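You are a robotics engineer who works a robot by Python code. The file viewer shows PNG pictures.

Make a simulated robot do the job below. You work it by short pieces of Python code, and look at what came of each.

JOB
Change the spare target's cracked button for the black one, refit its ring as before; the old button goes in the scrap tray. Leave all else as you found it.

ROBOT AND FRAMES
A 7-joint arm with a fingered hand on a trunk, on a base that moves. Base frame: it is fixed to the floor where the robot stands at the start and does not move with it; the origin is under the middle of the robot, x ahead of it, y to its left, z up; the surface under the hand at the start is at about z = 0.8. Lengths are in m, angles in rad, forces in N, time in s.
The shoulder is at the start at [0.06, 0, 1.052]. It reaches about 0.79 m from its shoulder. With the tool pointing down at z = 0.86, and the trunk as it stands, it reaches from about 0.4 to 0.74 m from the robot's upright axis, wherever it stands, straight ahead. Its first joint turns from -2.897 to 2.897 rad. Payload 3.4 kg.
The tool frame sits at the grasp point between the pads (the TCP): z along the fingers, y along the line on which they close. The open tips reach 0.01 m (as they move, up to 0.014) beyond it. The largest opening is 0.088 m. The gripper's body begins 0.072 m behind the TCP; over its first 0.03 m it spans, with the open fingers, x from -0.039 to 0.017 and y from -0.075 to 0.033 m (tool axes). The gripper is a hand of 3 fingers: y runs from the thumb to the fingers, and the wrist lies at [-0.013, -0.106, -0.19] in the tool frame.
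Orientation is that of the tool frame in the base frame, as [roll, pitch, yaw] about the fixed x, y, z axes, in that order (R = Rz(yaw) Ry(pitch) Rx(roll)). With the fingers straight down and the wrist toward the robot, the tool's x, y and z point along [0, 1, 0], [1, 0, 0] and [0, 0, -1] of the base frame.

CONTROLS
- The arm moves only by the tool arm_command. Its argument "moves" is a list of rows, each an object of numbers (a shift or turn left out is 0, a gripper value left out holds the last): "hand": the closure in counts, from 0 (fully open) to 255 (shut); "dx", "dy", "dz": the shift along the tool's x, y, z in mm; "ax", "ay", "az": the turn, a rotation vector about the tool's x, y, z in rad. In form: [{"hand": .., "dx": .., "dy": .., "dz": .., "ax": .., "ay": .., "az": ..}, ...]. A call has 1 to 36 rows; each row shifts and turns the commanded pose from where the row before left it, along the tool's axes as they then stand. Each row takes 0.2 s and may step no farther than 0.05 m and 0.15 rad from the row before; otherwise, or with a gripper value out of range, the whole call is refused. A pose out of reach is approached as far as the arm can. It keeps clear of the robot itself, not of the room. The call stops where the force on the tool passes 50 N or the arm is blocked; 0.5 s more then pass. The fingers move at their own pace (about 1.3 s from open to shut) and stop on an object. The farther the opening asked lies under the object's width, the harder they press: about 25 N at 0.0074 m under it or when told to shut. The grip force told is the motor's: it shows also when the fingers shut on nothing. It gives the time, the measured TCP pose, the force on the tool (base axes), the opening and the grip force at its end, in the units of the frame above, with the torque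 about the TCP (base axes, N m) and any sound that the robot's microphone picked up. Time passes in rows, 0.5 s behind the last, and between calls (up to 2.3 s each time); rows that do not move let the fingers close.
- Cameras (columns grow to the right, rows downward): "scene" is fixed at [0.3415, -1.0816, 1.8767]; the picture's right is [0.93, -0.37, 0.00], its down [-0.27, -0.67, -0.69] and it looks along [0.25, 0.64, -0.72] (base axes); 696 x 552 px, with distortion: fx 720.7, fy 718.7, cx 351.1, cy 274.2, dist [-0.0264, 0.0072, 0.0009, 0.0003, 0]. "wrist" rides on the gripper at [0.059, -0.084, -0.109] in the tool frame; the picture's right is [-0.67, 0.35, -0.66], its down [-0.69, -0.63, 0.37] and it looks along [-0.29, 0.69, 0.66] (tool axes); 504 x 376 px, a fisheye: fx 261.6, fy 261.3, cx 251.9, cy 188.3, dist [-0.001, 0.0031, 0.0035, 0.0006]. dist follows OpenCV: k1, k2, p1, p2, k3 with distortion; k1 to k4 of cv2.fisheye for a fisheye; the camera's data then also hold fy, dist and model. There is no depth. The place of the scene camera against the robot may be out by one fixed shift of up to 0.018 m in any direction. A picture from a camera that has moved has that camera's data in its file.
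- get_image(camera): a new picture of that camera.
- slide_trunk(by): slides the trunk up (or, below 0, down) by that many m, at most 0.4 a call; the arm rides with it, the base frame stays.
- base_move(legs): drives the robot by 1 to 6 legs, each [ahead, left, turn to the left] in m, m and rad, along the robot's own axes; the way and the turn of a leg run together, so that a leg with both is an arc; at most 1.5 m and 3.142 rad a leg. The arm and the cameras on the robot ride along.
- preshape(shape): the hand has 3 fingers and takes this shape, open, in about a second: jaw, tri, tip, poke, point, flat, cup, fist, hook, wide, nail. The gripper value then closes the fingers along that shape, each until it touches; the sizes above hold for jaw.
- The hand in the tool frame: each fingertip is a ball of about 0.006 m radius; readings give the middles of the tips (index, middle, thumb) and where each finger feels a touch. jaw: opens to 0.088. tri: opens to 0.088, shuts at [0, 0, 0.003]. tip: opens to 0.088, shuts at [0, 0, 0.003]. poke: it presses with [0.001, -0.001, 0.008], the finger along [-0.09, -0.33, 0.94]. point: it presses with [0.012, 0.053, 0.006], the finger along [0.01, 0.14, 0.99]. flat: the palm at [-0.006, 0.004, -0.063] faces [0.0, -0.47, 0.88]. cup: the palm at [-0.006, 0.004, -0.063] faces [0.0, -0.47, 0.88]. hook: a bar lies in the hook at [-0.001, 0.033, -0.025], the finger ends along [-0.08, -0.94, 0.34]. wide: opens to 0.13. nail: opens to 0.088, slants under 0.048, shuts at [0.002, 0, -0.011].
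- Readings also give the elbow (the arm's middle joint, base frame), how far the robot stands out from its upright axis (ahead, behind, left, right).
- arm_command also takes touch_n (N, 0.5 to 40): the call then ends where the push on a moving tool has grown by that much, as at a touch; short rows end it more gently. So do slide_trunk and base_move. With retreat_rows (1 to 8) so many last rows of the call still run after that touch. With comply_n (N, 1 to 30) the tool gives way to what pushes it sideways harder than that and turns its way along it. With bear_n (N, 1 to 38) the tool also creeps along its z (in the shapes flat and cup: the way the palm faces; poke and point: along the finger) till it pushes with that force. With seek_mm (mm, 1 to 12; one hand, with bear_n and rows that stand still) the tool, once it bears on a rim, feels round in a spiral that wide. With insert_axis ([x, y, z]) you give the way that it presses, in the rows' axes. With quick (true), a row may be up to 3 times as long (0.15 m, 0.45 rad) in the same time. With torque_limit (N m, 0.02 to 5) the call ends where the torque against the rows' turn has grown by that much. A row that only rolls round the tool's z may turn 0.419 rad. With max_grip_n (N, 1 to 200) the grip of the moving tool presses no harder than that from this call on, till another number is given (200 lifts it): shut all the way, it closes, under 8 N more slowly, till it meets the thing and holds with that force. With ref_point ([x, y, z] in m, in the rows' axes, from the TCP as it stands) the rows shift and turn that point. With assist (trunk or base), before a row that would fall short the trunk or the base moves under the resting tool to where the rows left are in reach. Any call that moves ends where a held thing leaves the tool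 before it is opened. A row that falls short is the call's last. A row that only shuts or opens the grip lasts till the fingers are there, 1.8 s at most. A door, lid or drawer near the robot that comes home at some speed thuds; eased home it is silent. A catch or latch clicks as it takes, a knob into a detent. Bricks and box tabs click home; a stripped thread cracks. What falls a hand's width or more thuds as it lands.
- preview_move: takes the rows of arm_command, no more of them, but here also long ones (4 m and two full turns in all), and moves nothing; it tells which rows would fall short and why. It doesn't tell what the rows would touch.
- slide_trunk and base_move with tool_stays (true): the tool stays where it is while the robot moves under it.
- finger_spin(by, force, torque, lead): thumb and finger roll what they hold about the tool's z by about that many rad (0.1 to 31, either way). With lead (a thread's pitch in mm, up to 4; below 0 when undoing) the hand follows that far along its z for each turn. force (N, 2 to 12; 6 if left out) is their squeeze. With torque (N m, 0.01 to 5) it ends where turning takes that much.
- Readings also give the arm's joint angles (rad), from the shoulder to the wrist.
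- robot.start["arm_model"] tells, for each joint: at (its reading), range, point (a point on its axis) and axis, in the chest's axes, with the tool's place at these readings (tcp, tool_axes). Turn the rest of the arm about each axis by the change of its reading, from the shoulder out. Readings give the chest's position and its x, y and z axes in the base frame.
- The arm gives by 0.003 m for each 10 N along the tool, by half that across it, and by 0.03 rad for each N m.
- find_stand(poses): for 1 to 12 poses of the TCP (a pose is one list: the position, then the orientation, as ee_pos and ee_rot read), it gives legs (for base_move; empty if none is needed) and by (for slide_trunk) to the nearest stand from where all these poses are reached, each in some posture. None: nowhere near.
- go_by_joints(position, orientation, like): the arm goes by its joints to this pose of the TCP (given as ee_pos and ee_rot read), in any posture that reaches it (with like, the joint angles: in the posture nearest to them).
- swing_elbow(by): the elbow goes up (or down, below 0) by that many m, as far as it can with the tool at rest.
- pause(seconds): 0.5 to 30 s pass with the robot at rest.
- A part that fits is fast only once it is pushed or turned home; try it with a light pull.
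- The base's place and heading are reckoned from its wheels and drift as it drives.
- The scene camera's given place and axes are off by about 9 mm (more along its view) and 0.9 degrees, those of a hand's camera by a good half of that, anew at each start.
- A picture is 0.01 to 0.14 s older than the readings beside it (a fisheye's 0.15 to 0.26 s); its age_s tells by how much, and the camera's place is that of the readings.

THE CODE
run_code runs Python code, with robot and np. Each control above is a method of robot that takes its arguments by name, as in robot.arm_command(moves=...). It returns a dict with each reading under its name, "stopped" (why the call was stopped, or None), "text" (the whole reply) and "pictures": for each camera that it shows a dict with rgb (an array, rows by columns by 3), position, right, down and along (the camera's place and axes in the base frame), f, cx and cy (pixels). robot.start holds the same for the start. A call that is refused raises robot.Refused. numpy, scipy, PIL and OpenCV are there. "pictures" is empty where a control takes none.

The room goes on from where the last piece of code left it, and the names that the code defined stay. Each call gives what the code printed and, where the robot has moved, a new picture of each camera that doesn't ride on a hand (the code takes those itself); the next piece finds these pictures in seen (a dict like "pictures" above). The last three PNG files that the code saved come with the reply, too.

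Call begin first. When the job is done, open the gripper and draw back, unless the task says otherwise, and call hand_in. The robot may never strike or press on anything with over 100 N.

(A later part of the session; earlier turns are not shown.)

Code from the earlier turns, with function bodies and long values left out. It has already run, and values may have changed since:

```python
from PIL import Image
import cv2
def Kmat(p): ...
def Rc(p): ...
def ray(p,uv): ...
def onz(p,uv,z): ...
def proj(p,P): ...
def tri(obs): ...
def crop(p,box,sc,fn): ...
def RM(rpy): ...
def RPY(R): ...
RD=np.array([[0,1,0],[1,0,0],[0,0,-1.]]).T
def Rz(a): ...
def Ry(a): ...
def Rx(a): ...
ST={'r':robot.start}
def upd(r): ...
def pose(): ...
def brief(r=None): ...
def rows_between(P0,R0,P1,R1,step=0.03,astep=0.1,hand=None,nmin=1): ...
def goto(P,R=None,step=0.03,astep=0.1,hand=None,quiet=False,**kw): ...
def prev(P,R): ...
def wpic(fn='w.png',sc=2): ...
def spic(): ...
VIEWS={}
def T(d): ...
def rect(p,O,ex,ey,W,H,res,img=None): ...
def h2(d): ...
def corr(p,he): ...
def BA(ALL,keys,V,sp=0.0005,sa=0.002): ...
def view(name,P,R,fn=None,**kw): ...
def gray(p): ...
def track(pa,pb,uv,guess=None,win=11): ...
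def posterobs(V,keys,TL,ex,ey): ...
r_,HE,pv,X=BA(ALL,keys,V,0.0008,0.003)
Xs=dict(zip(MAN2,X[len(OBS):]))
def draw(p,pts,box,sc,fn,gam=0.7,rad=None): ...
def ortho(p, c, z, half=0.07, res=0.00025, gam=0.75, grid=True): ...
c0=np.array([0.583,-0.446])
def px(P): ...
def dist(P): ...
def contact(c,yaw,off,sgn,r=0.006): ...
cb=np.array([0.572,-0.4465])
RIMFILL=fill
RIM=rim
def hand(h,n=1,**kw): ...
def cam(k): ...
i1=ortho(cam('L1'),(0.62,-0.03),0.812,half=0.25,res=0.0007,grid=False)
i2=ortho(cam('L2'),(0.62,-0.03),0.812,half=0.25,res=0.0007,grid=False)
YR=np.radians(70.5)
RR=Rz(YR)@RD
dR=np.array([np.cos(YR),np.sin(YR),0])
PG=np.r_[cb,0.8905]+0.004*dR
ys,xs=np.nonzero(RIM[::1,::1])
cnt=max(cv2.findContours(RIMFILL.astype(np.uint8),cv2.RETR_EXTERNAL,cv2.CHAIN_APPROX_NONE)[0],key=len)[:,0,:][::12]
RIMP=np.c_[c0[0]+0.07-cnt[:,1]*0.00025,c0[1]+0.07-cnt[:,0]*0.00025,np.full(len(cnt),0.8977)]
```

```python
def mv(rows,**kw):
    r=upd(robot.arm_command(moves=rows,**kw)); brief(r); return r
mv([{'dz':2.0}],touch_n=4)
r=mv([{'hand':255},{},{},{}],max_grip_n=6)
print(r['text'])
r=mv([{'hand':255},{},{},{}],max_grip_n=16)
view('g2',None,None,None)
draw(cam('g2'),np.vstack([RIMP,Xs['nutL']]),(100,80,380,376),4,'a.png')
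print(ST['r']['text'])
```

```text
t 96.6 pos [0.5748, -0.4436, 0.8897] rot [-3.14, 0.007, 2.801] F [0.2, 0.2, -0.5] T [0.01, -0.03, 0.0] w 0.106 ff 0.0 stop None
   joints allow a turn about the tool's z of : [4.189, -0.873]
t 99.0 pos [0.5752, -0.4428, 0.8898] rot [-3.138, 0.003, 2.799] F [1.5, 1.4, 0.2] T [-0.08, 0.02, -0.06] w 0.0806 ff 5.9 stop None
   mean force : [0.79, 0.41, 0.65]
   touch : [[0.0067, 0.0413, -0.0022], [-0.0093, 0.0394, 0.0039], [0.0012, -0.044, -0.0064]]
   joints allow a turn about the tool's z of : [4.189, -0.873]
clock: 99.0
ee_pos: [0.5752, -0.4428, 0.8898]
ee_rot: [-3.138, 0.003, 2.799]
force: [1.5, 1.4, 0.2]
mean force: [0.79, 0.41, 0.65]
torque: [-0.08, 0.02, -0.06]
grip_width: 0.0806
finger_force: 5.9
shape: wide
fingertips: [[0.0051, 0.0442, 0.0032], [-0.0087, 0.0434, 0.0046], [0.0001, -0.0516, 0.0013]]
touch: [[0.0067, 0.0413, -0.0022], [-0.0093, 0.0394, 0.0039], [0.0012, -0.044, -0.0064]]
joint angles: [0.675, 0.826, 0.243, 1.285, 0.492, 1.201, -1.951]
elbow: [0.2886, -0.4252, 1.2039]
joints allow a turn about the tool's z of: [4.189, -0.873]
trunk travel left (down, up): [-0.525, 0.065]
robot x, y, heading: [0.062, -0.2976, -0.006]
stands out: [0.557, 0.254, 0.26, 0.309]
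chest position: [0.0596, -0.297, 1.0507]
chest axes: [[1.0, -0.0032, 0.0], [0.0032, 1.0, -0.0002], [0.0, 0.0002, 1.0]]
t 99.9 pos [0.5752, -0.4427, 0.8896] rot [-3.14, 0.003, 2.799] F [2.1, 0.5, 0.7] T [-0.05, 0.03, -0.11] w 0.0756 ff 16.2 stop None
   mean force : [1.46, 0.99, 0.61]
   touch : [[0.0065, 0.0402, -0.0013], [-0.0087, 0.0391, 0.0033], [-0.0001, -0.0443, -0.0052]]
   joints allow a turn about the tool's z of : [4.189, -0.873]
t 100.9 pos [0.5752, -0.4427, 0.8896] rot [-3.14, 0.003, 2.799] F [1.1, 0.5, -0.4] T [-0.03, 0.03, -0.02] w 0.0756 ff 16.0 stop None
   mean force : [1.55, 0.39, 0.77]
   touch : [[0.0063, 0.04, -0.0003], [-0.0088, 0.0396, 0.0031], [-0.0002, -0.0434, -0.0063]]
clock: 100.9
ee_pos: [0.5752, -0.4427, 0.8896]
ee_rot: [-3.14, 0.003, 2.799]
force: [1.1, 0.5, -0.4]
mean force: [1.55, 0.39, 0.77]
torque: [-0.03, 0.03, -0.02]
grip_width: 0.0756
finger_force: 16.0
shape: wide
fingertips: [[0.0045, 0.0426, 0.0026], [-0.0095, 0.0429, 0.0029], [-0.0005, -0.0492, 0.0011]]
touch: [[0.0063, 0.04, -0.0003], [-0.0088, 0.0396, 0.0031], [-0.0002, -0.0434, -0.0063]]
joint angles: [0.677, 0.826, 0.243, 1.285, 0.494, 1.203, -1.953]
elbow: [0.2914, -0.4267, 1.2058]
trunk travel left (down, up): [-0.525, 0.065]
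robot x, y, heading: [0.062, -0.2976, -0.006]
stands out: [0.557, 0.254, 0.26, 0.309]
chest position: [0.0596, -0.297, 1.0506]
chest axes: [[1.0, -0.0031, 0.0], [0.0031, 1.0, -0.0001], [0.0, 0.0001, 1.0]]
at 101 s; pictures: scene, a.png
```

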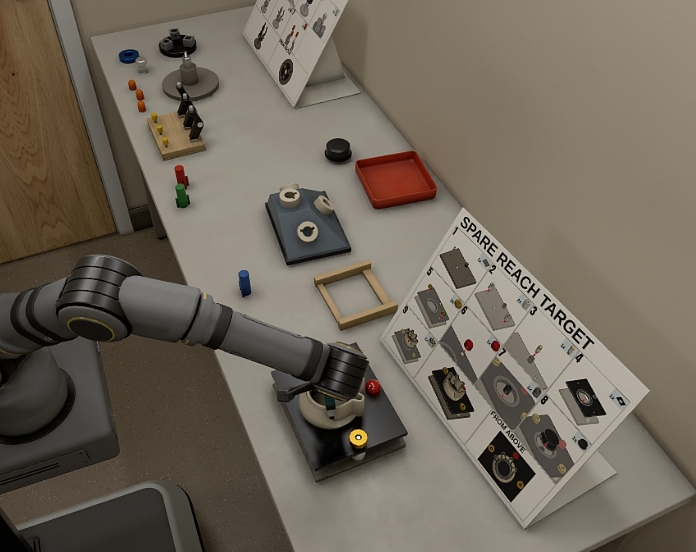

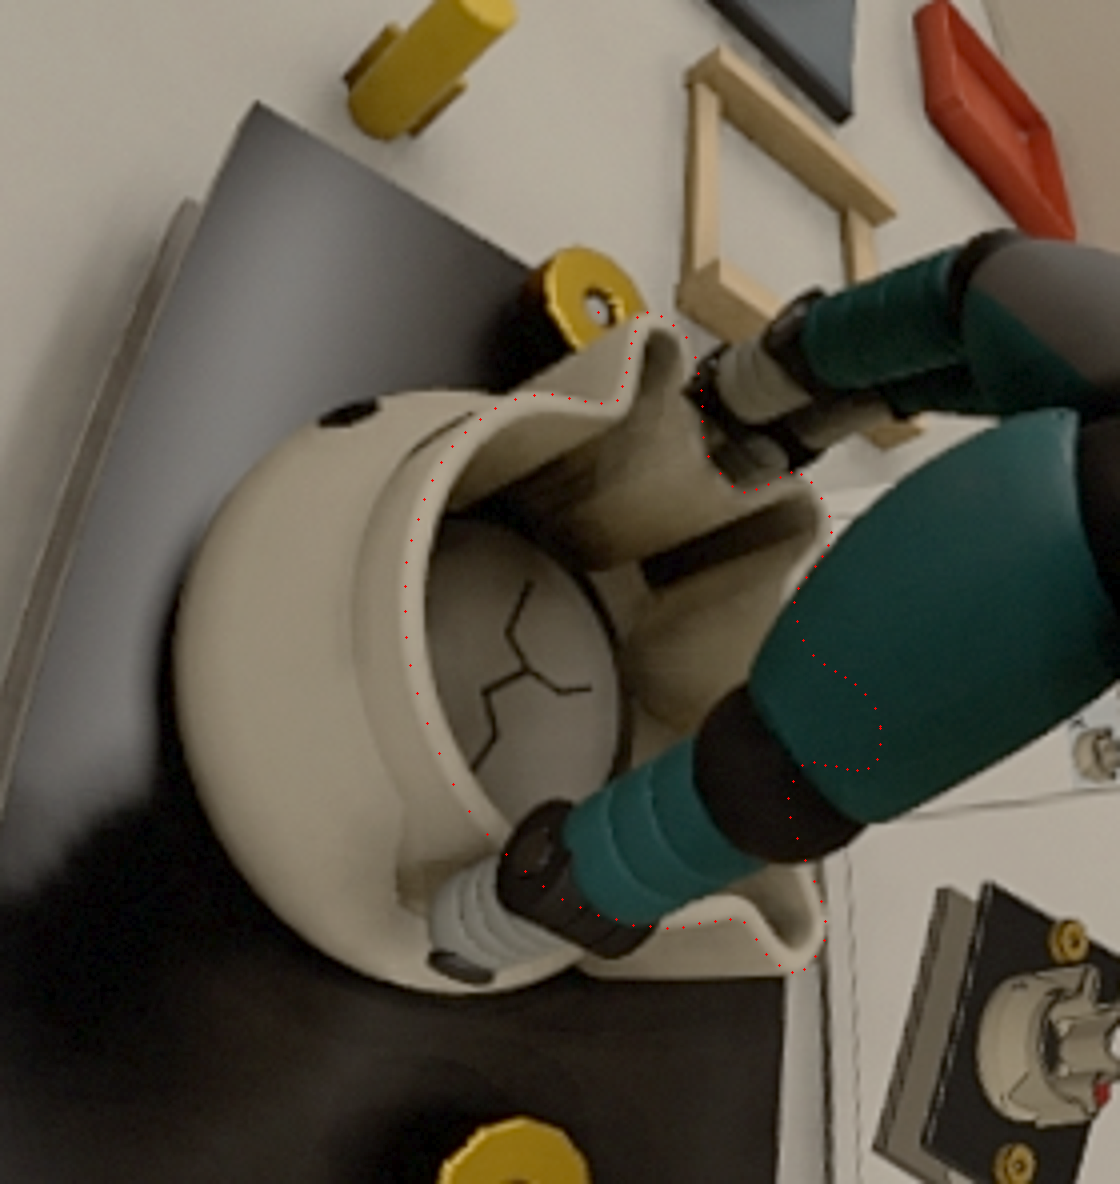

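```python
def mf(r): return r.get('mean force',r['force'])
for i in range(6):
    r=upd(robot.arm_command(moves=[{'dz':-1.0},{},{},{}],touch_n=8))
    print(r['ee_pos'],mf(r),r['torque'],r['grip_width'],r['stopped'],[ (k,r[k]) for k in r if 'sound' in k or 'heard' in k])
    if r['stopped'] or abs(mf(r)[2])>8: break
view('g3',None,None,None)
draw(cam('g3'),np.vstack([RIMP,Xs['nutL']]),(100,80,380,376),4,'a.png')
```

```text
[0.5754, -0.4425, 0.89] [1.04, 0.64, 0.0] [-0.08, 0.03, -0.19] 0.0805 None []
[0.5732, -0.4435, 0.8912] [0.43, 0.51, -0.72] [0.04, 0.01, 0.0] 0.0806 None [('heard', 'pop')]
[0.5736, -0.4431, 0.8926] [0.16, 1.01, -0.85] [0.05, -0.01, 0.03] 0.0806 None []
[0.5738, -0.445, 0.8937] [0.63, 0.87, -1.05] [0.07, -0.03, -0.01] 0.0805 None []
[0.5718, -0.4435, 0.8935] [0.44, 1.34, -0.96] [0.12, 0.02, 0.05] 0.0804 None []
[0.5735, -0.4435, 0.8964] [0.23, 0.45, -1.18] [0.03, -0.02, 0.0] 0.0804 None []
t 108.8 pos [0.5735, -0.4435, 0.8964] rot [-3.141, 0.005, 2.803] F [0.9, 0.5, -0.6] T [0.02, 0.0, -0.01] w 0.0804 ff 16.0 stop None
   mean force : [0.38, 0.7, -0.84]
   touch : [[0.0049, 0.0393, 0.0006], [-0.0092, 0.0389, 0.0024], [0.0008, -0.0453, -0.0048]]
at 109 s; pictures: scene, a.png
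```

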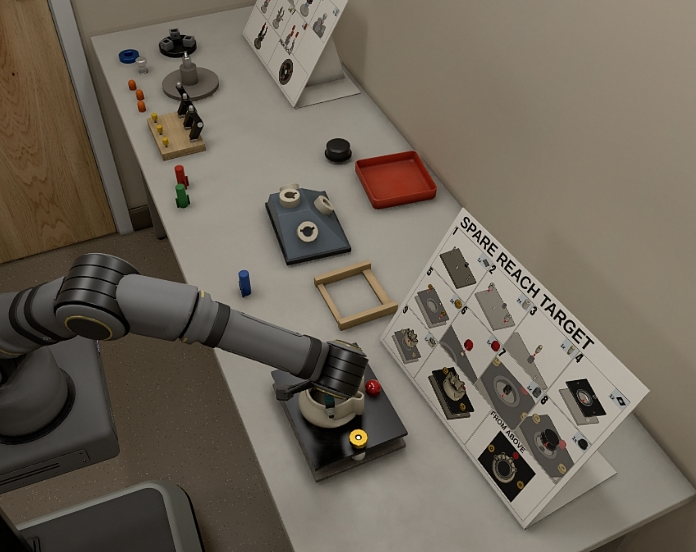

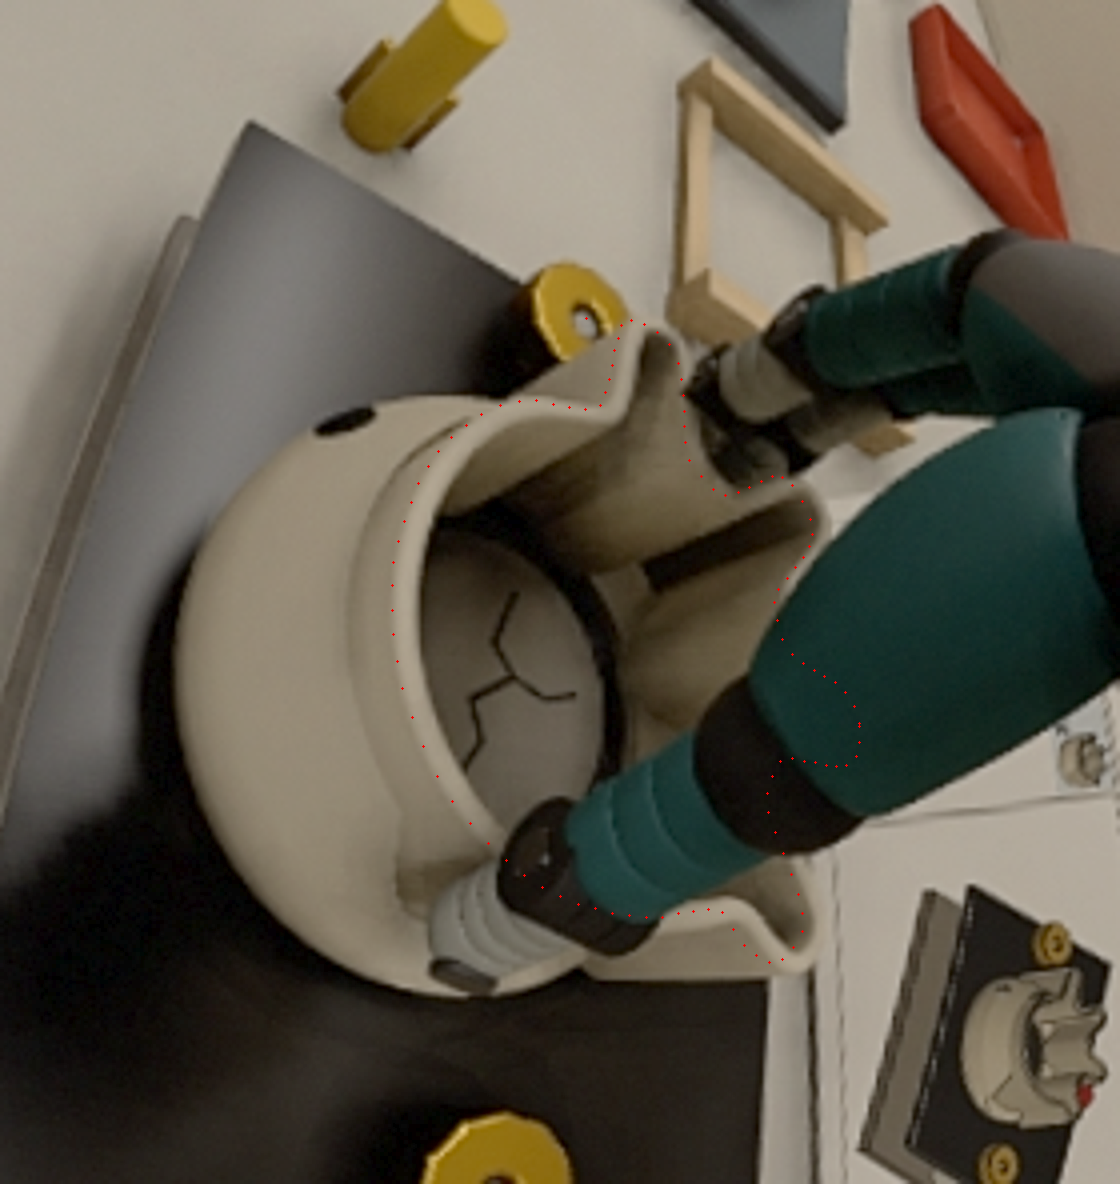

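```python
r=mv([{'dz':-2.0}]*8+[{},{},{}],touch_n=5)
view('g4',None,None,'a.png')
if not r['stopped']:
    r=mv([{'dz':-8.0}]*8+[{},{},{}],touch_n=5)
    view('g5',None,None,'b.png')
```

```text
t 110.7 pos [0.575, -0.4367, 0.9105] rot [3.131, 0.007, 2.809] F [6.3, 11.1, 8.9] T [0.19, -0.08, -0.02] w 0.0275 ff 16.1 stop stopped in row 8: the held thing left the tool; the commanded pose is now the measured one
   touch : [[0.0042, 0.0194, 0.004], [-0.0103, 0.0187, 0.0056], None]
   joints allow a turn about the tool's z of : [4.014, -0.873]
   stopped in row 8 : the held thing left the tool; the commanded pose is now the measured one
t 111.8 pos [0.5764, -0.4343, 0.913] rot [3.126, 0.01, 2.81] F [6.1, 14.5, 12.7] T [0.22, -0.08, 0.03] w 0.0209 ff 16.0 stop None
   mean force : [6.18, 14.06, 12.19]
   touch : [[0.0044, 0.0144, 0.0026], [-0.0111, 0.0145, 0.006], [0.0005, -0.0001, -0.004]]
at 112 s; pictures: scene, a.png
```

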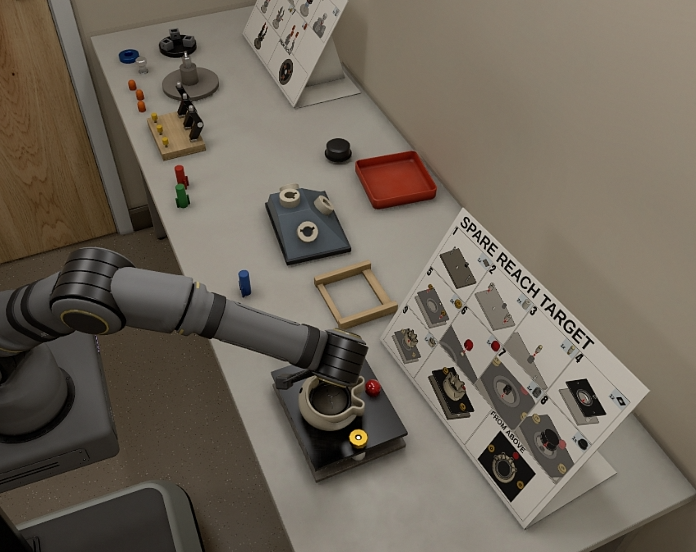

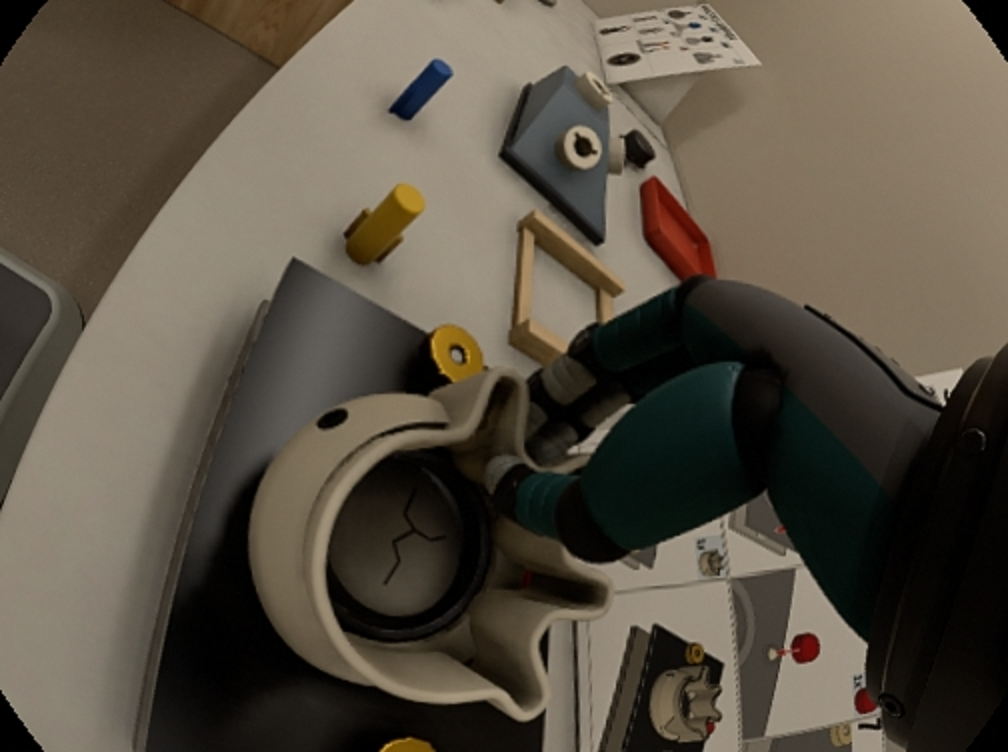

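```python
print(ST['r']['text'])
r=mv([{'hand':205},{},{},{}],max_grip_n=6)
r=mv([{'hand':185},{},{},{}])
view('g5',None,None,'a.png')
s=spic(); crop(s,(250,310,430,490),5,'b.png')
```

```text
clock: 111.8
ee_pos: [0.5764, -0.4343, 0.913]
ee_rot: [3.126, 0.01, 2.81]
force: [6.1, 14.5, 12.7]
mean force: [6.18, 14.06, 12.19]
torque: [0.22, -0.08, 0.03]
grip_width: 0.0209
finger_force: 16.0
shape: wide
fingertips: [[0.0037, 0.0163, 0.004], [-0.0087, 0.0172, 0.0034], [0.0019, -0.0051, -0.002]]
touch: [[0.0044, 0.0144, 0.0026], [-0.0111, 0.0145, 0.006], [0.0005, -0.0001, -0.004]]
joint angles: [0.677, 0.789, 0.255, 1.278, 0.504, 1.243, -1.932]
elbow: [0.2866, -0.4217, 1.213]
trunk travel left (down, up): [-0.525, 0.065]
robot x, y, heading: [0.062, -0.2976, -0.006]
stands out: [0.558, 0.254, 0.26, 0.303]
chest position: [0.0592, -0.2953, 1.051]
chest axes: [[1.0, -0.003, 0.0003], [0.0031, 1.0, -0.0021], [-0.0002, 0.0021, 1.0]]
t 115.0 pos [0.578, -0.431, 0.9163] rot [3.117, 0.01, 2.813] F [0.1, -0.5, -0.6] T [0.03, -0.03, -0.02] w 0.0253 ff 0.0 stop None
   mean force : [0.59, 0.89, 0.61]
   joints allow a turn about the tool's z of : [4.014, -0.873]
t 116.4 pos [0.578, -0.431, 0.9163] rot [3.117, 0.01, 2.813] F [0.4, 0.5, 0.0] T [0.01, 0.01, 0.0] w 0.0346 ff 0.0 stop None
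   mean force : [-0.08, 0.16, 0.12]
   joints allow a turn about the tool's z of : [4.014, -0.873]
t 117.4 pos [0.5779, -0.431, 0.9163] rot [3.117, 0.01, 2.813] F [-0.1, -0.5, 0.1] T [0.01, -0.02, -0.01] w 0.0346 ff 0.1 stop None
   mean force : [-0.12, 0.16, -0.24]
at 117 s; pictures: scene, a.png, b.png
```

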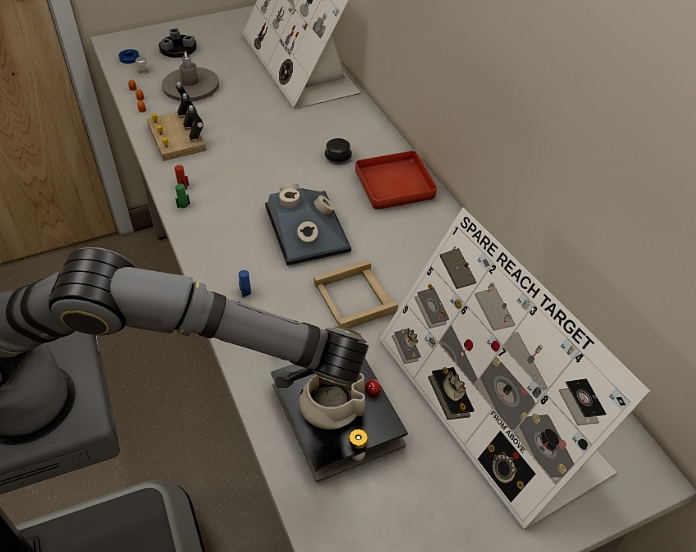

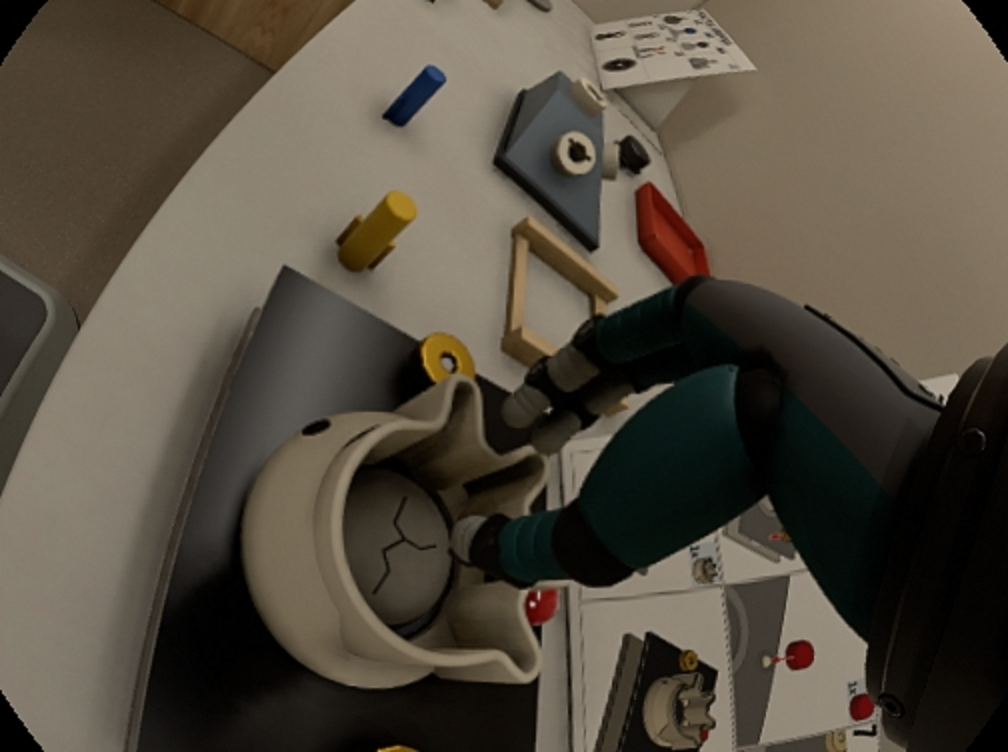

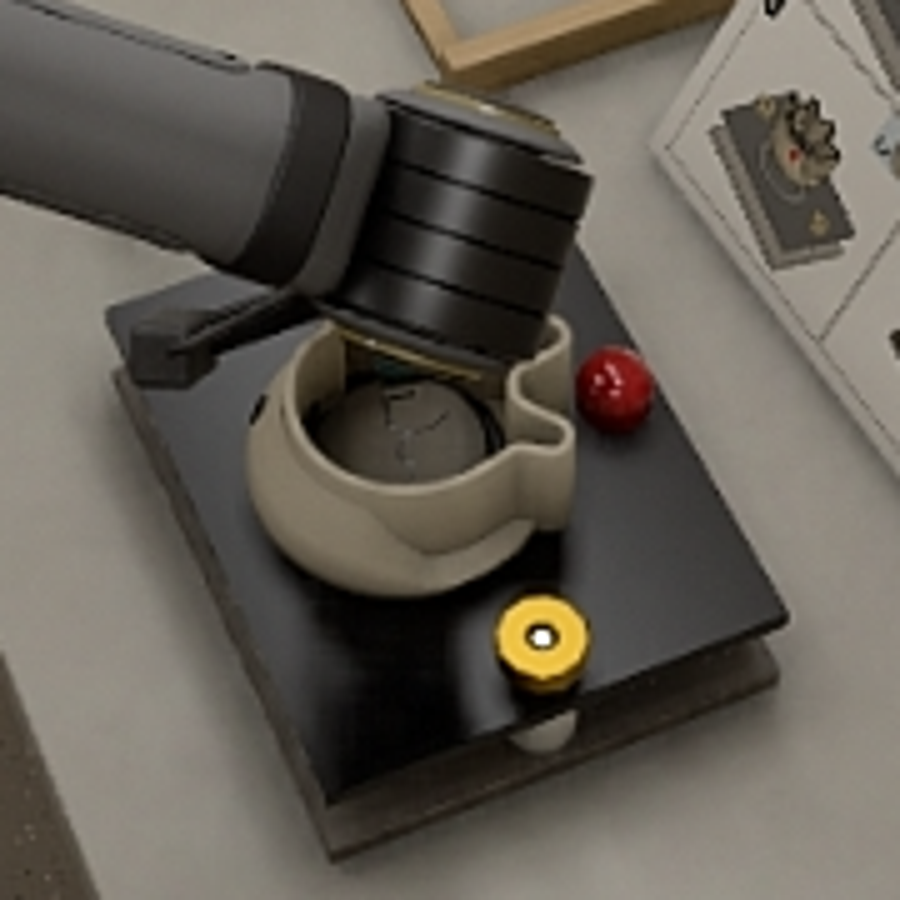

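```python
goto(pose()[0]+[0,0,0.03],RR,step=0.01,touch_n=4)
goto(PG+[0,0,0.06],RR,step=0.01,hand=45)
view('g6',PG+[0,0,0.045],RR,None,step=0.015)
PLATE=np.array([Xs[k] for k in ('nutL','nutR','pBL','pBR','pFL','pFR','crack','eye')])
draw(cam('g6'),np.vstack([RIMP,PLATE]),(60,100,340,376),4,'a.png')
crop(VIEWS['g4'],(110,170,320,376),5,'b.png')
im=np.array(Image.open('b.png')); Image.fromarray((255*(im/255.)**0.55).astype(np.uint8)).save('b.png')
```

```text
t 119.4 pos [0.5728, -0.4401, 0.9367] rot [-3.121, -0.008, 2.789] F [0.5, 0.4, -0.5] T [-0.01, 0.02, -0.03] w 0.0346 ff 0.0 stop None
   joints allow a turn about the tool's z of : [1.396, -0.873]
t 120.4 pos [0.5752, -0.4429, 0.9518] rot [-3.141, 0.004, 2.803] F [0.2, -0.4, -0.6] T [0.01, 0.02, 0.03] w 0.106 ff 0.0 stop None
   joints allow a turn about the tool's z of : [1.396, -0.698]
t 122.5 pos [0.5733, -0.4433, 0.9344] rot [-3.139, 0.004, 2.803] F [0.2, -0.2, -0.5] T [-0.03, 0.01, 0.01] w 0.1072 ff 0.1 stop None
   mean force : [-0.27, -0.05, 0.15]
at 122 s; pictures: scene, a.png, b.png
```

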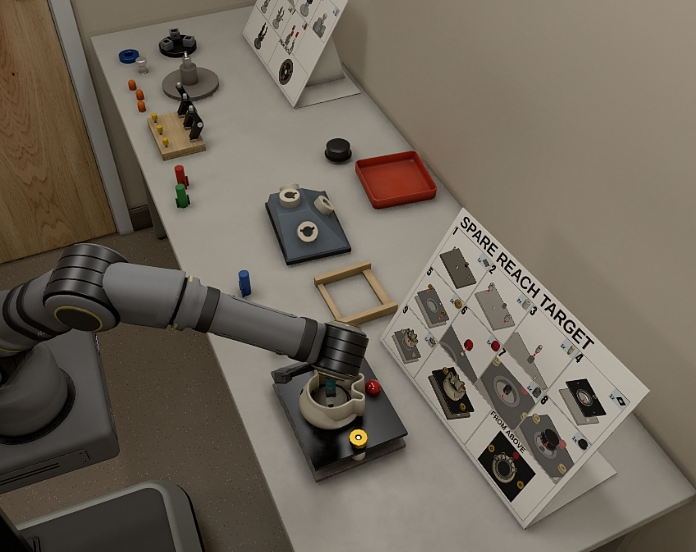

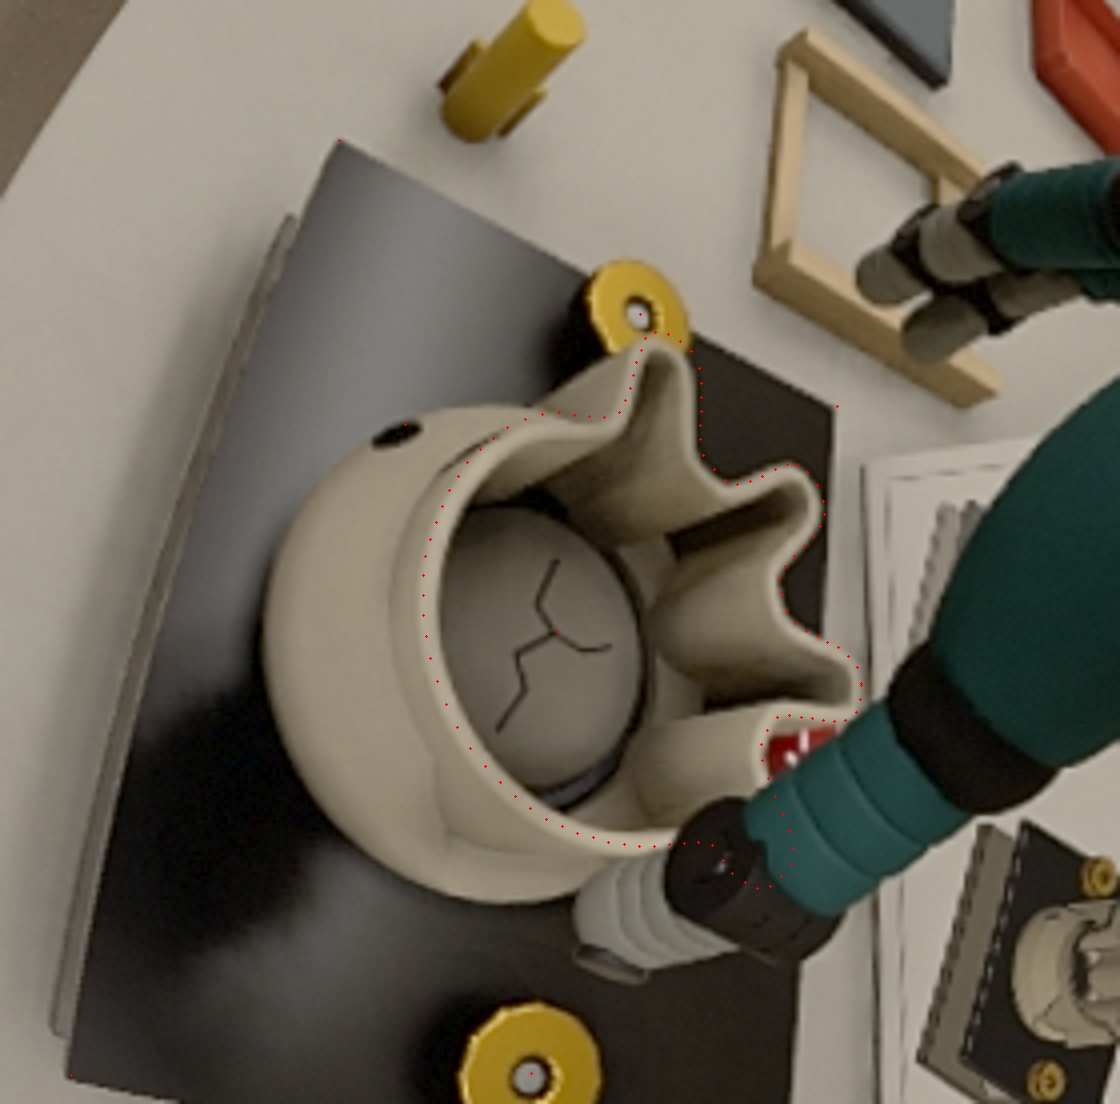

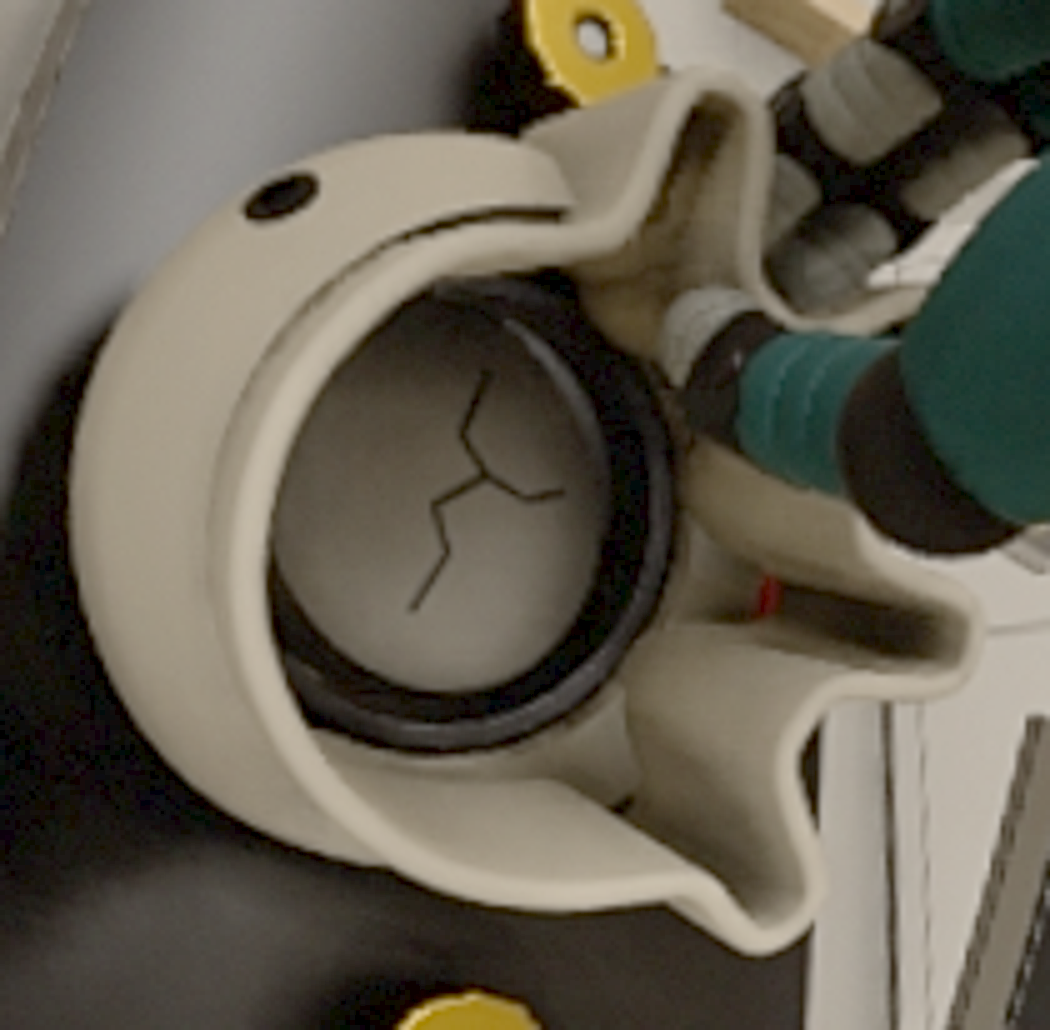

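```python
YR=np.radians(71.5); RR=Rz(YR)@RD; dR=np.array([np.cos(YR),np.sin(YR),0])
PG=np.r_[cb,0.883]-0.003*dR
goto(PG+[0,0,0.02],RR,step=0.008,touch_n=4)
upd(robot.pause(seconds=0.5))
r=goto(PG,RR,step=0.005,touch_n=4)
r=mv([{'hand':255},{},{},{}],max_grip_n=5); print(r['fingertips'])
r=mv([{'hand':255},{},{},{}],max_grip_n=10); print(r['fingertips'])
view('h0',None,None,None)
draw(cam('h0'),np.vstack([RIMP,Xs['nutL']]),(100,80,380,376),4,'a.png')
print(ST['r']['fingertips'])
```

```text
t 124.2 pos [0.5706, -0.4504, 0.9044] rot [-3.141, -0.004, 2.819] F [1.2, -0.4, -1.0] T [0.02, -0.02, 0.01] w 0.1072 ff 0.1 stop None
   joints allow a turn about the tool's z of : [4.189, -0.873]
t 126.2 pos [0.5712, -0.4491, 0.8826] rot [-3.141, -0.004, 2.818] F [1.3, 0.0, 1.0] T [0.03, -0.01, 0.01] w 0.1072 ff 0.0 stop None
   touch : [[0.0098, 0.0526, -0.0146], None, None]
   joints allow a turn about the tool's z of : [4.189, -0.873]
t 128.1 pos [0.5712, -0.4488, 0.8828] rot [3.141, -0.004, 2.819] F [-0.5, 0.5, 1.0] T [0.06, -0.02, -0.01] w 0.0866 ff 5.0 stop None
   mean force : [0.47, 0.17, 0.65]
   touch : [[0.0098, 0.0508, -0.0147], [-0.0089, 0.0448, 0.0021], [0.0012, -0.0377, -0.0137]]
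   joints allow a turn about the tool's z of : [4.189, -0.873]
[[0.0051, 0.0554, -0.0019], [-0.0086, 0.0495, 0.003], [0.0001, -0.0473, 0.0023]]
t 129.0 pos [0.571, -0.4491, 0.8831] rot [3.141, -0.004, 2.818] F [0.9, -1.0, 2.5] T [0.05, 0.08, -0.03] w 0.0862 ff 10.2 stop None
   mean force : [0.49, -0.21, 1.79]
   touch : [[0.0088, 0.0504, -0.013], [-0.0086, 0.0463, 0.0032], [0.001, -0.0371, -0.0125]]
   joints allow a turn about the tool's z of : [4.189, -0.873]
   heard : snap
[[0.0034, 0.0542, -0.0003], [-0.0091, 0.0509, 0.0031], [-0.0004, -0.045, 0.0027]]
t 130.0 pos [0.571, -0.4492, 0.883] rot [3.141, -0.004, 2.818] F [1.6, -1.0, 1.9] T [0.09, 0.06, -0.05] w 0.0865 ff 9.7 stop None
   mean force : [1.14, -0.48, 2.54]
   touch : [[0.009, 0.0497, -0.0132], [-0.0088, 0.0457, 0.003], [0.0012, -0.0377, -0.0133]]
[[0.0034, 0.0542, -0.0003], [-0.0091, 0.0509, 0.0031], [-0.0004, -0.045, 0.0027]]
at 130 s; pictures: scene, a.png
```

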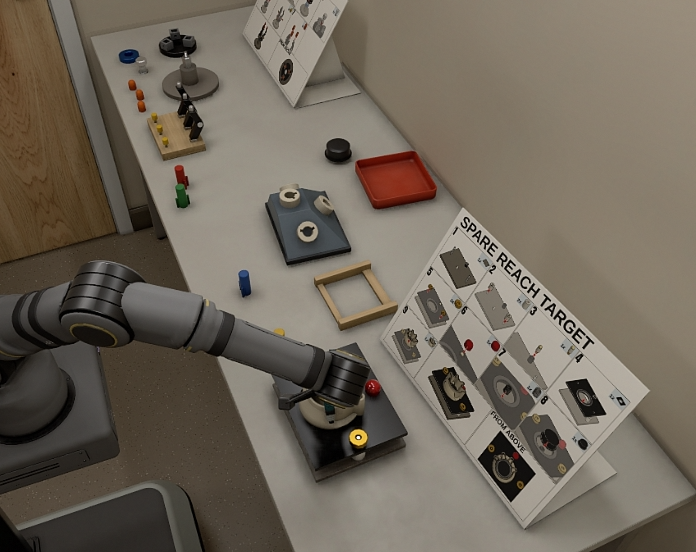

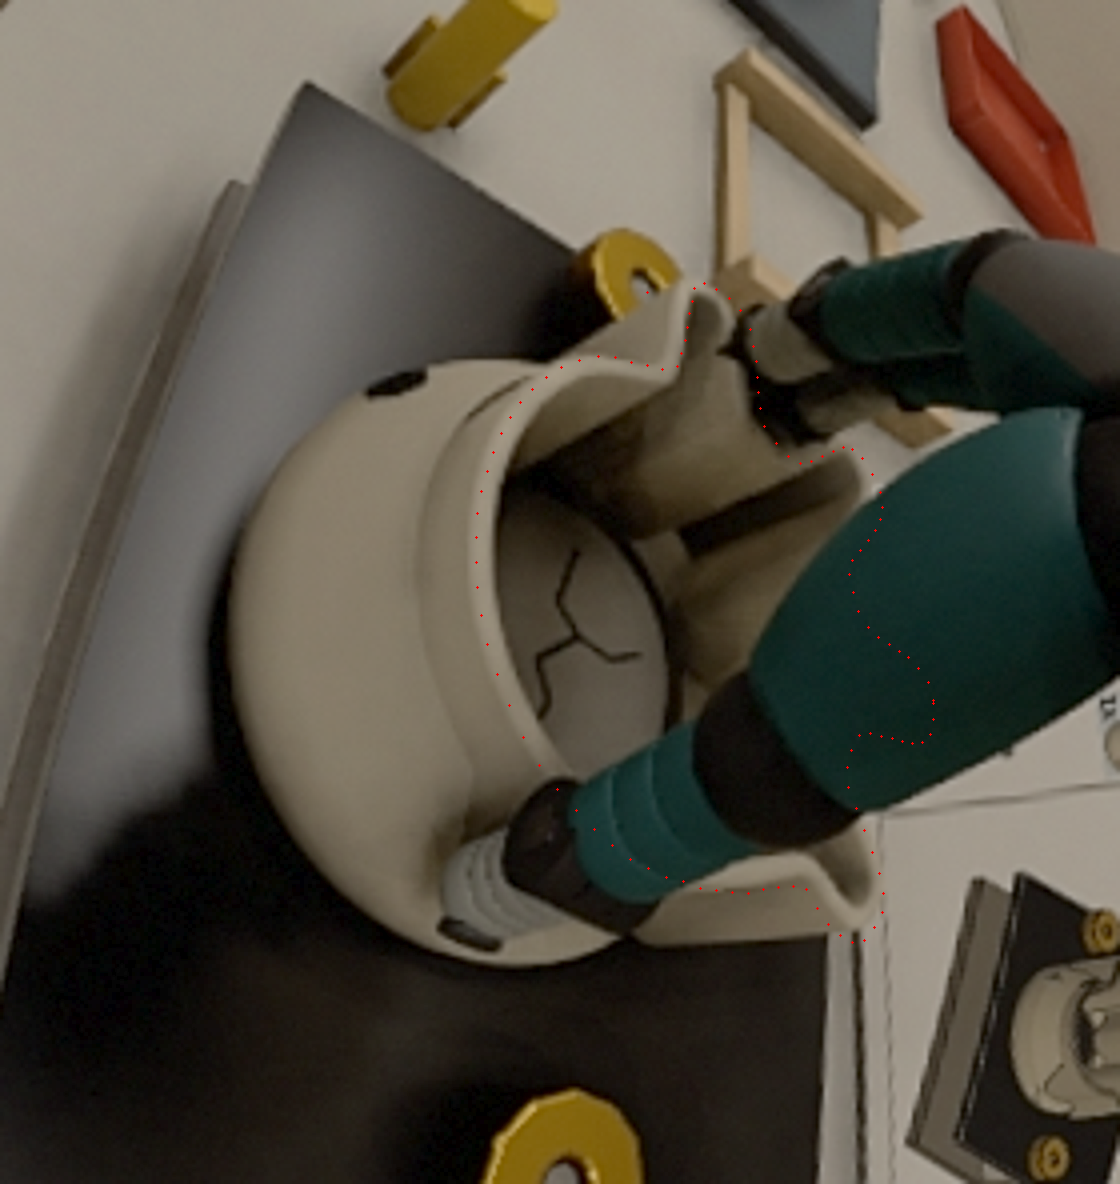

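```python
REF=VIEWS['h0']
FP=np.array([[199,175.5],[276,154],[314,312],[315,195],[220,240]],float)
def inhand(w,ref=None,pts=None):
    ref=ref or REF; pts=FP if pts is None else pts
    return np.array([track(ref,w,q,win=15)-q for q in pts])
def step_lift(n,dz=-2.0,lim=4.0,fl=6):
    for i in range(n):
        r=upd(robot.arm_command(moves=[{'dz':dz},{},{},{},{}],touch_n=fl))
        w=wpic(None); d=inhand(w)
        print(r['ee_pos'],mf(r),r['torque'],r['grip_width'],r['stopped'],r.get('heard'),np.round(d[:3].ravel(),1),np.round(np.array(r['fingertips'])[:,1:].ravel()*1000),[None if t is None else round(t[2]*1000) for t in r.get('touch',[])])
        if r['stopped'] or np.abs(d[0]).max()>lim or np.linalg.norm(mf(r))>5: print('halt');break
    return w
w=step_lift(7)
draw(corr(w,HE),[],(100,80,380,376),4,'a.png');
```

```text
[0.5711, -0.4492, 0.8835] [0.63, -0.44, -0.74] [0.04, 0.08, 0.01] 0.0865 None None [-0.5 -0.1 -0.3  0.3 -0.3 -0.2] [ 54.  -1.  51.   3. -45.   3.] [-13, 3, -13]
[0.5703, -0.4487, 0.8848] [0.26, 0.47, -3.75] [-0.03, 0.08, 0.02] 0.0865 None None [-2.3  0.9 -2.1  1.1 -1.4  0.1] [ 54.  -0.  50.   3. -44.   3.] [-10, 4, -11]
[0.5703, -0.4487, 0.8858] [0.07, 0.26, -6.05] [0.05, 0.03, 0.02] 0.0856 None None [-3.3  1.1 -3.3  1.6 -2.4 -0. ] [ 53.   0.  50.   3. -44.   3.] [-11, 3, -10]
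halt
at 134 s; pictures: scene, a.png
```

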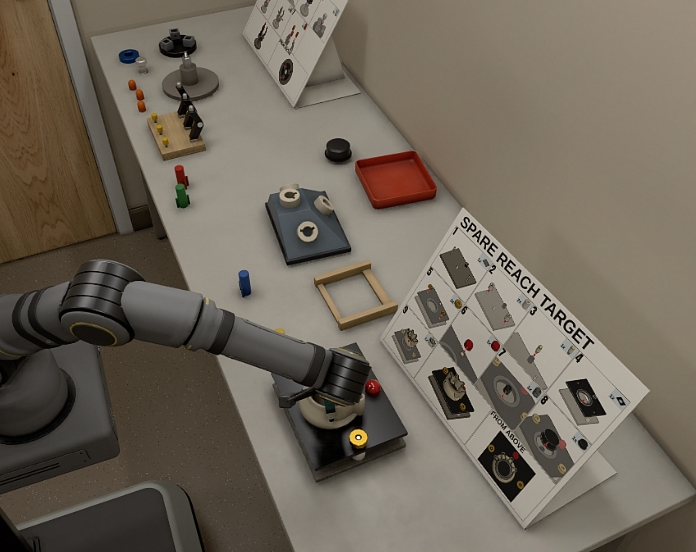

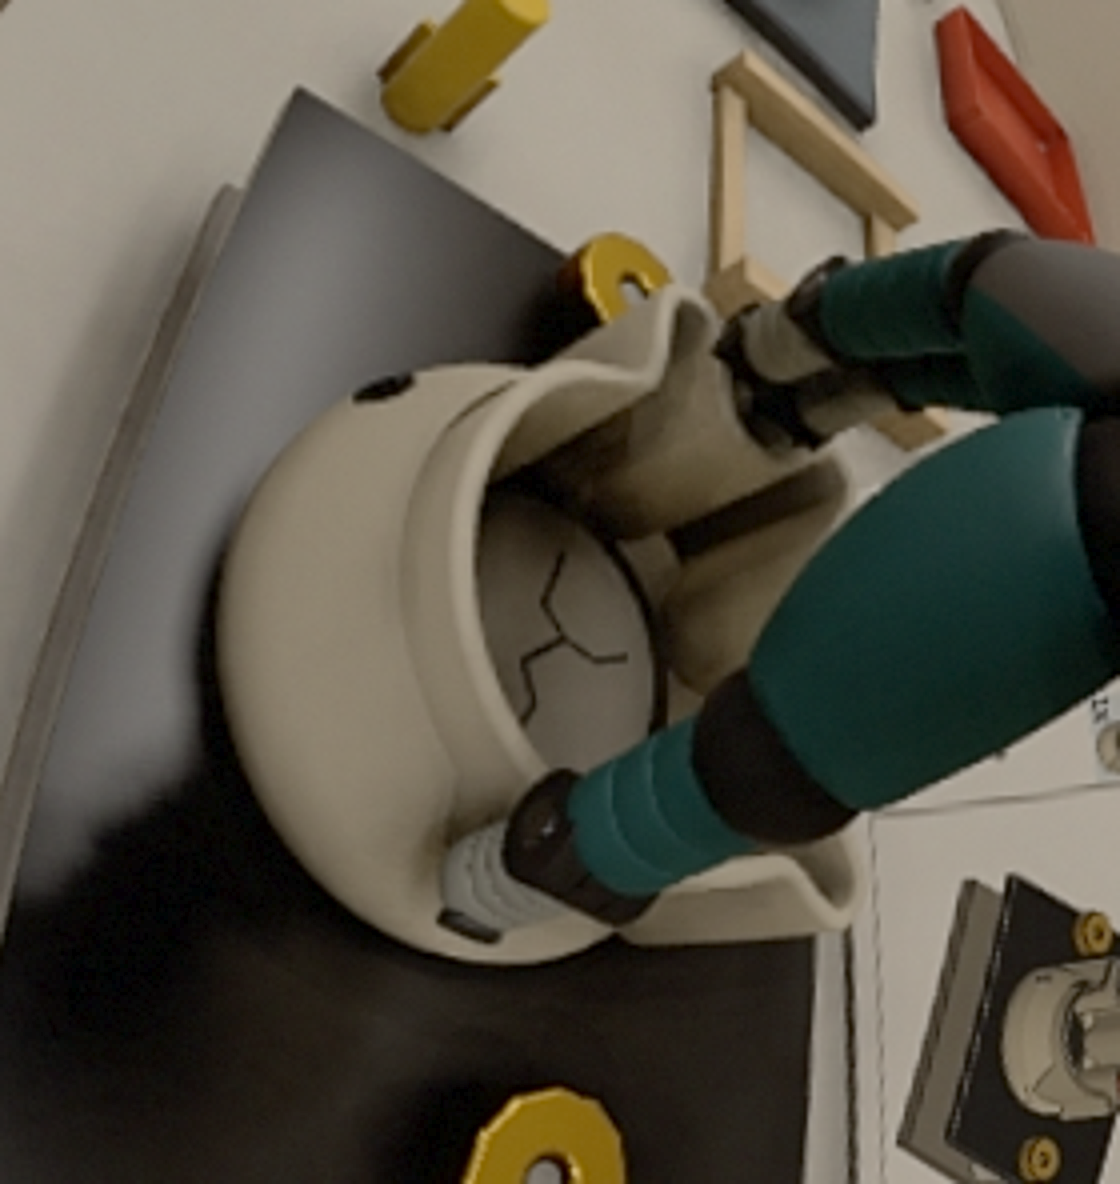

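```python
r=mv([{'dz':2.0},{},{},{}],touch_n=8)
r=mv([{'hand':255},{},{},{}],max_grip_n=20); print(r['fingertips'])
view('h1',None,None,None); print(inhand(VIEWS['h1']))
def step_lift(n,dz=-2.0,lim=4.0,fl=6,fmax=5,stop_on_sound=True):
    for i in range(n):
        r=upd(robot.arm_command(moves=[{'dz':dz},{},{},{},{}],touch_n=fl))
        w=wpic(None); d=inhand(w)
        print(r['ee_pos'],mf(r),r['torque'],r['grip_width'],r['finger_force'],r['stopped'],r.get('heard'),np.round(d[:3].ravel(),1),np.round(np.array(r['fingertips'])[:,1:].ravel()*1000),[None if t is None else round(t[2]*1000) for t in r.get('touch',[])])
        if r['stopped'] or np.abs(d[0]).max()>lim or np.linalg.norm(mf(r))>fmax or (stop_on_sound and r.get('heard')): print('halt');break
    return w
w=step_lift(7,dz=-1.0,lim=6.5,fmax=12)
draw(corr(w,HE),[],(100,80,380,376),4,'a.png');
```

```text
t 134.6 pos [0.5704, -0.4488, 0.8854] rot [-3.139, -0.006, 2.82] F [-0.7, 0.4, -2.1] T [0.04, 0.01, 0.05] w 0.0856 ff 10.1 stop None
   mean force : [-0.36, -0.11, -3.22]
   touch : [[0.0088, 0.0494, -0.0097], [-0.0085, 0.0455, 0.0031], [0.0014, -0.0377, -0.0101]]
   joints allow a turn about the tool's z of : [4.189, -0.873]
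t 135.5 pos [0.5698, -0.4497, 0.8862] rot [-3.139, -0.006, 2.82] F [-0.6, -2.5, -0.7] T [0.08, 0.04, -0.02] w 0.0869 ff 20.2 stop None
   mean force : [-0.22, -1.2, -1.55]
   touch : [[0.0078, 0.047, -0.0072], [-0.0091, 0.0464, 0.0039], [0.0013, -0.0365, -0.01]]
   joints allow a turn about the tool's z of : [4.189, -0.873]
[[0.005, 0.0518, 0.0001], [-0.0082, 0.0498, 0.0042], [0.0006, -0.0429, 0.0031]]
t 136.5 pos [0.5696, -0.4496, 0.8862] rot [-3.14, -0.007, 2.822] F [-0.4, -2.8, -0.8] T [0.05, 0.05, 0.07] w 0.0872 ff 20.1 stop None
   mean force : [-0.34, -2.38, -0.41]
   touch : [[0.0071, 0.047, -0.0085], [-0.0086, 0.0459, 0.0047], [0.0015, -0.0362, -0.0097]]
[[-3.3493  0.8017]
 [-3.4613  1.4212]
 [-2.6774 -0.8596]
 [-3.5064  1.3501]
 [-3.2613  4.6397]]
[0.5697, -0.4496, 0.8862] [-0.49, -2.93, -1.56] [0.02, 0.04, 0.04] 0.0872 19.6 None None [-3.4  0.8 -3.5  1.6 -2.8 -0.9] [ 51.   0.  50.   4. -43.   3.] [-8, 4, -11]
[0.5696, -0.4497, 0.8866] [-0.64, -2.93, -2.67] [-0.05, 0.05, -0.03] 0.087 19.6 None None [-3.5  0.9 -3.9  1.4 -3.  -1.4] [ 51.   0.  50.   4. -44.   3.] [-9, 4, -10]
[0.5705, -0.4502, 0.8867] [-0.8, -2.89, -5.4] [-0.02, 0.07, 0.0] 0.087 20.0 None None [-3.8  1.  -3.9  1.8 -3.1 -1.5] [ 51.   0.  50.   4. -44.   3.] [-9, 4, -9]
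[0.5705, -0.4502, 0.8867] [-0.62, -2.89, -5.81] [-0.01, 0.05, 0.02] 0.087 20.2 None None [-3.7  1.  -4.   1.6 -3.  -1.7] [ 51.   0.  50.   4. -44.   3.] [-10, 4, -8]
[0.5705, -0.4502, 0.8869] [-0.57, -2.8, -7.29] [-0.03, 0.06, 0.0] 0.087 20.0 None None [-3.8  1.  -4.1  1.9 -3.2 -1.9] [ 51.   0.  50.   4. -43.   4.] [-9, 5, -9]
[0.5699, -0.4489, 0.8914] [-0.93, -0.81, -0.47] [-0.04, 0.02, -0.03] 0.0863 20.2 None pop [-2.8  0.6 -3.9  1.7 -6.4 -1.8] [ 51.  -0.  50.   4. -42.   4.] [-9, 3, -10]
halt
at 144 s; pictures: scene, a.png
```

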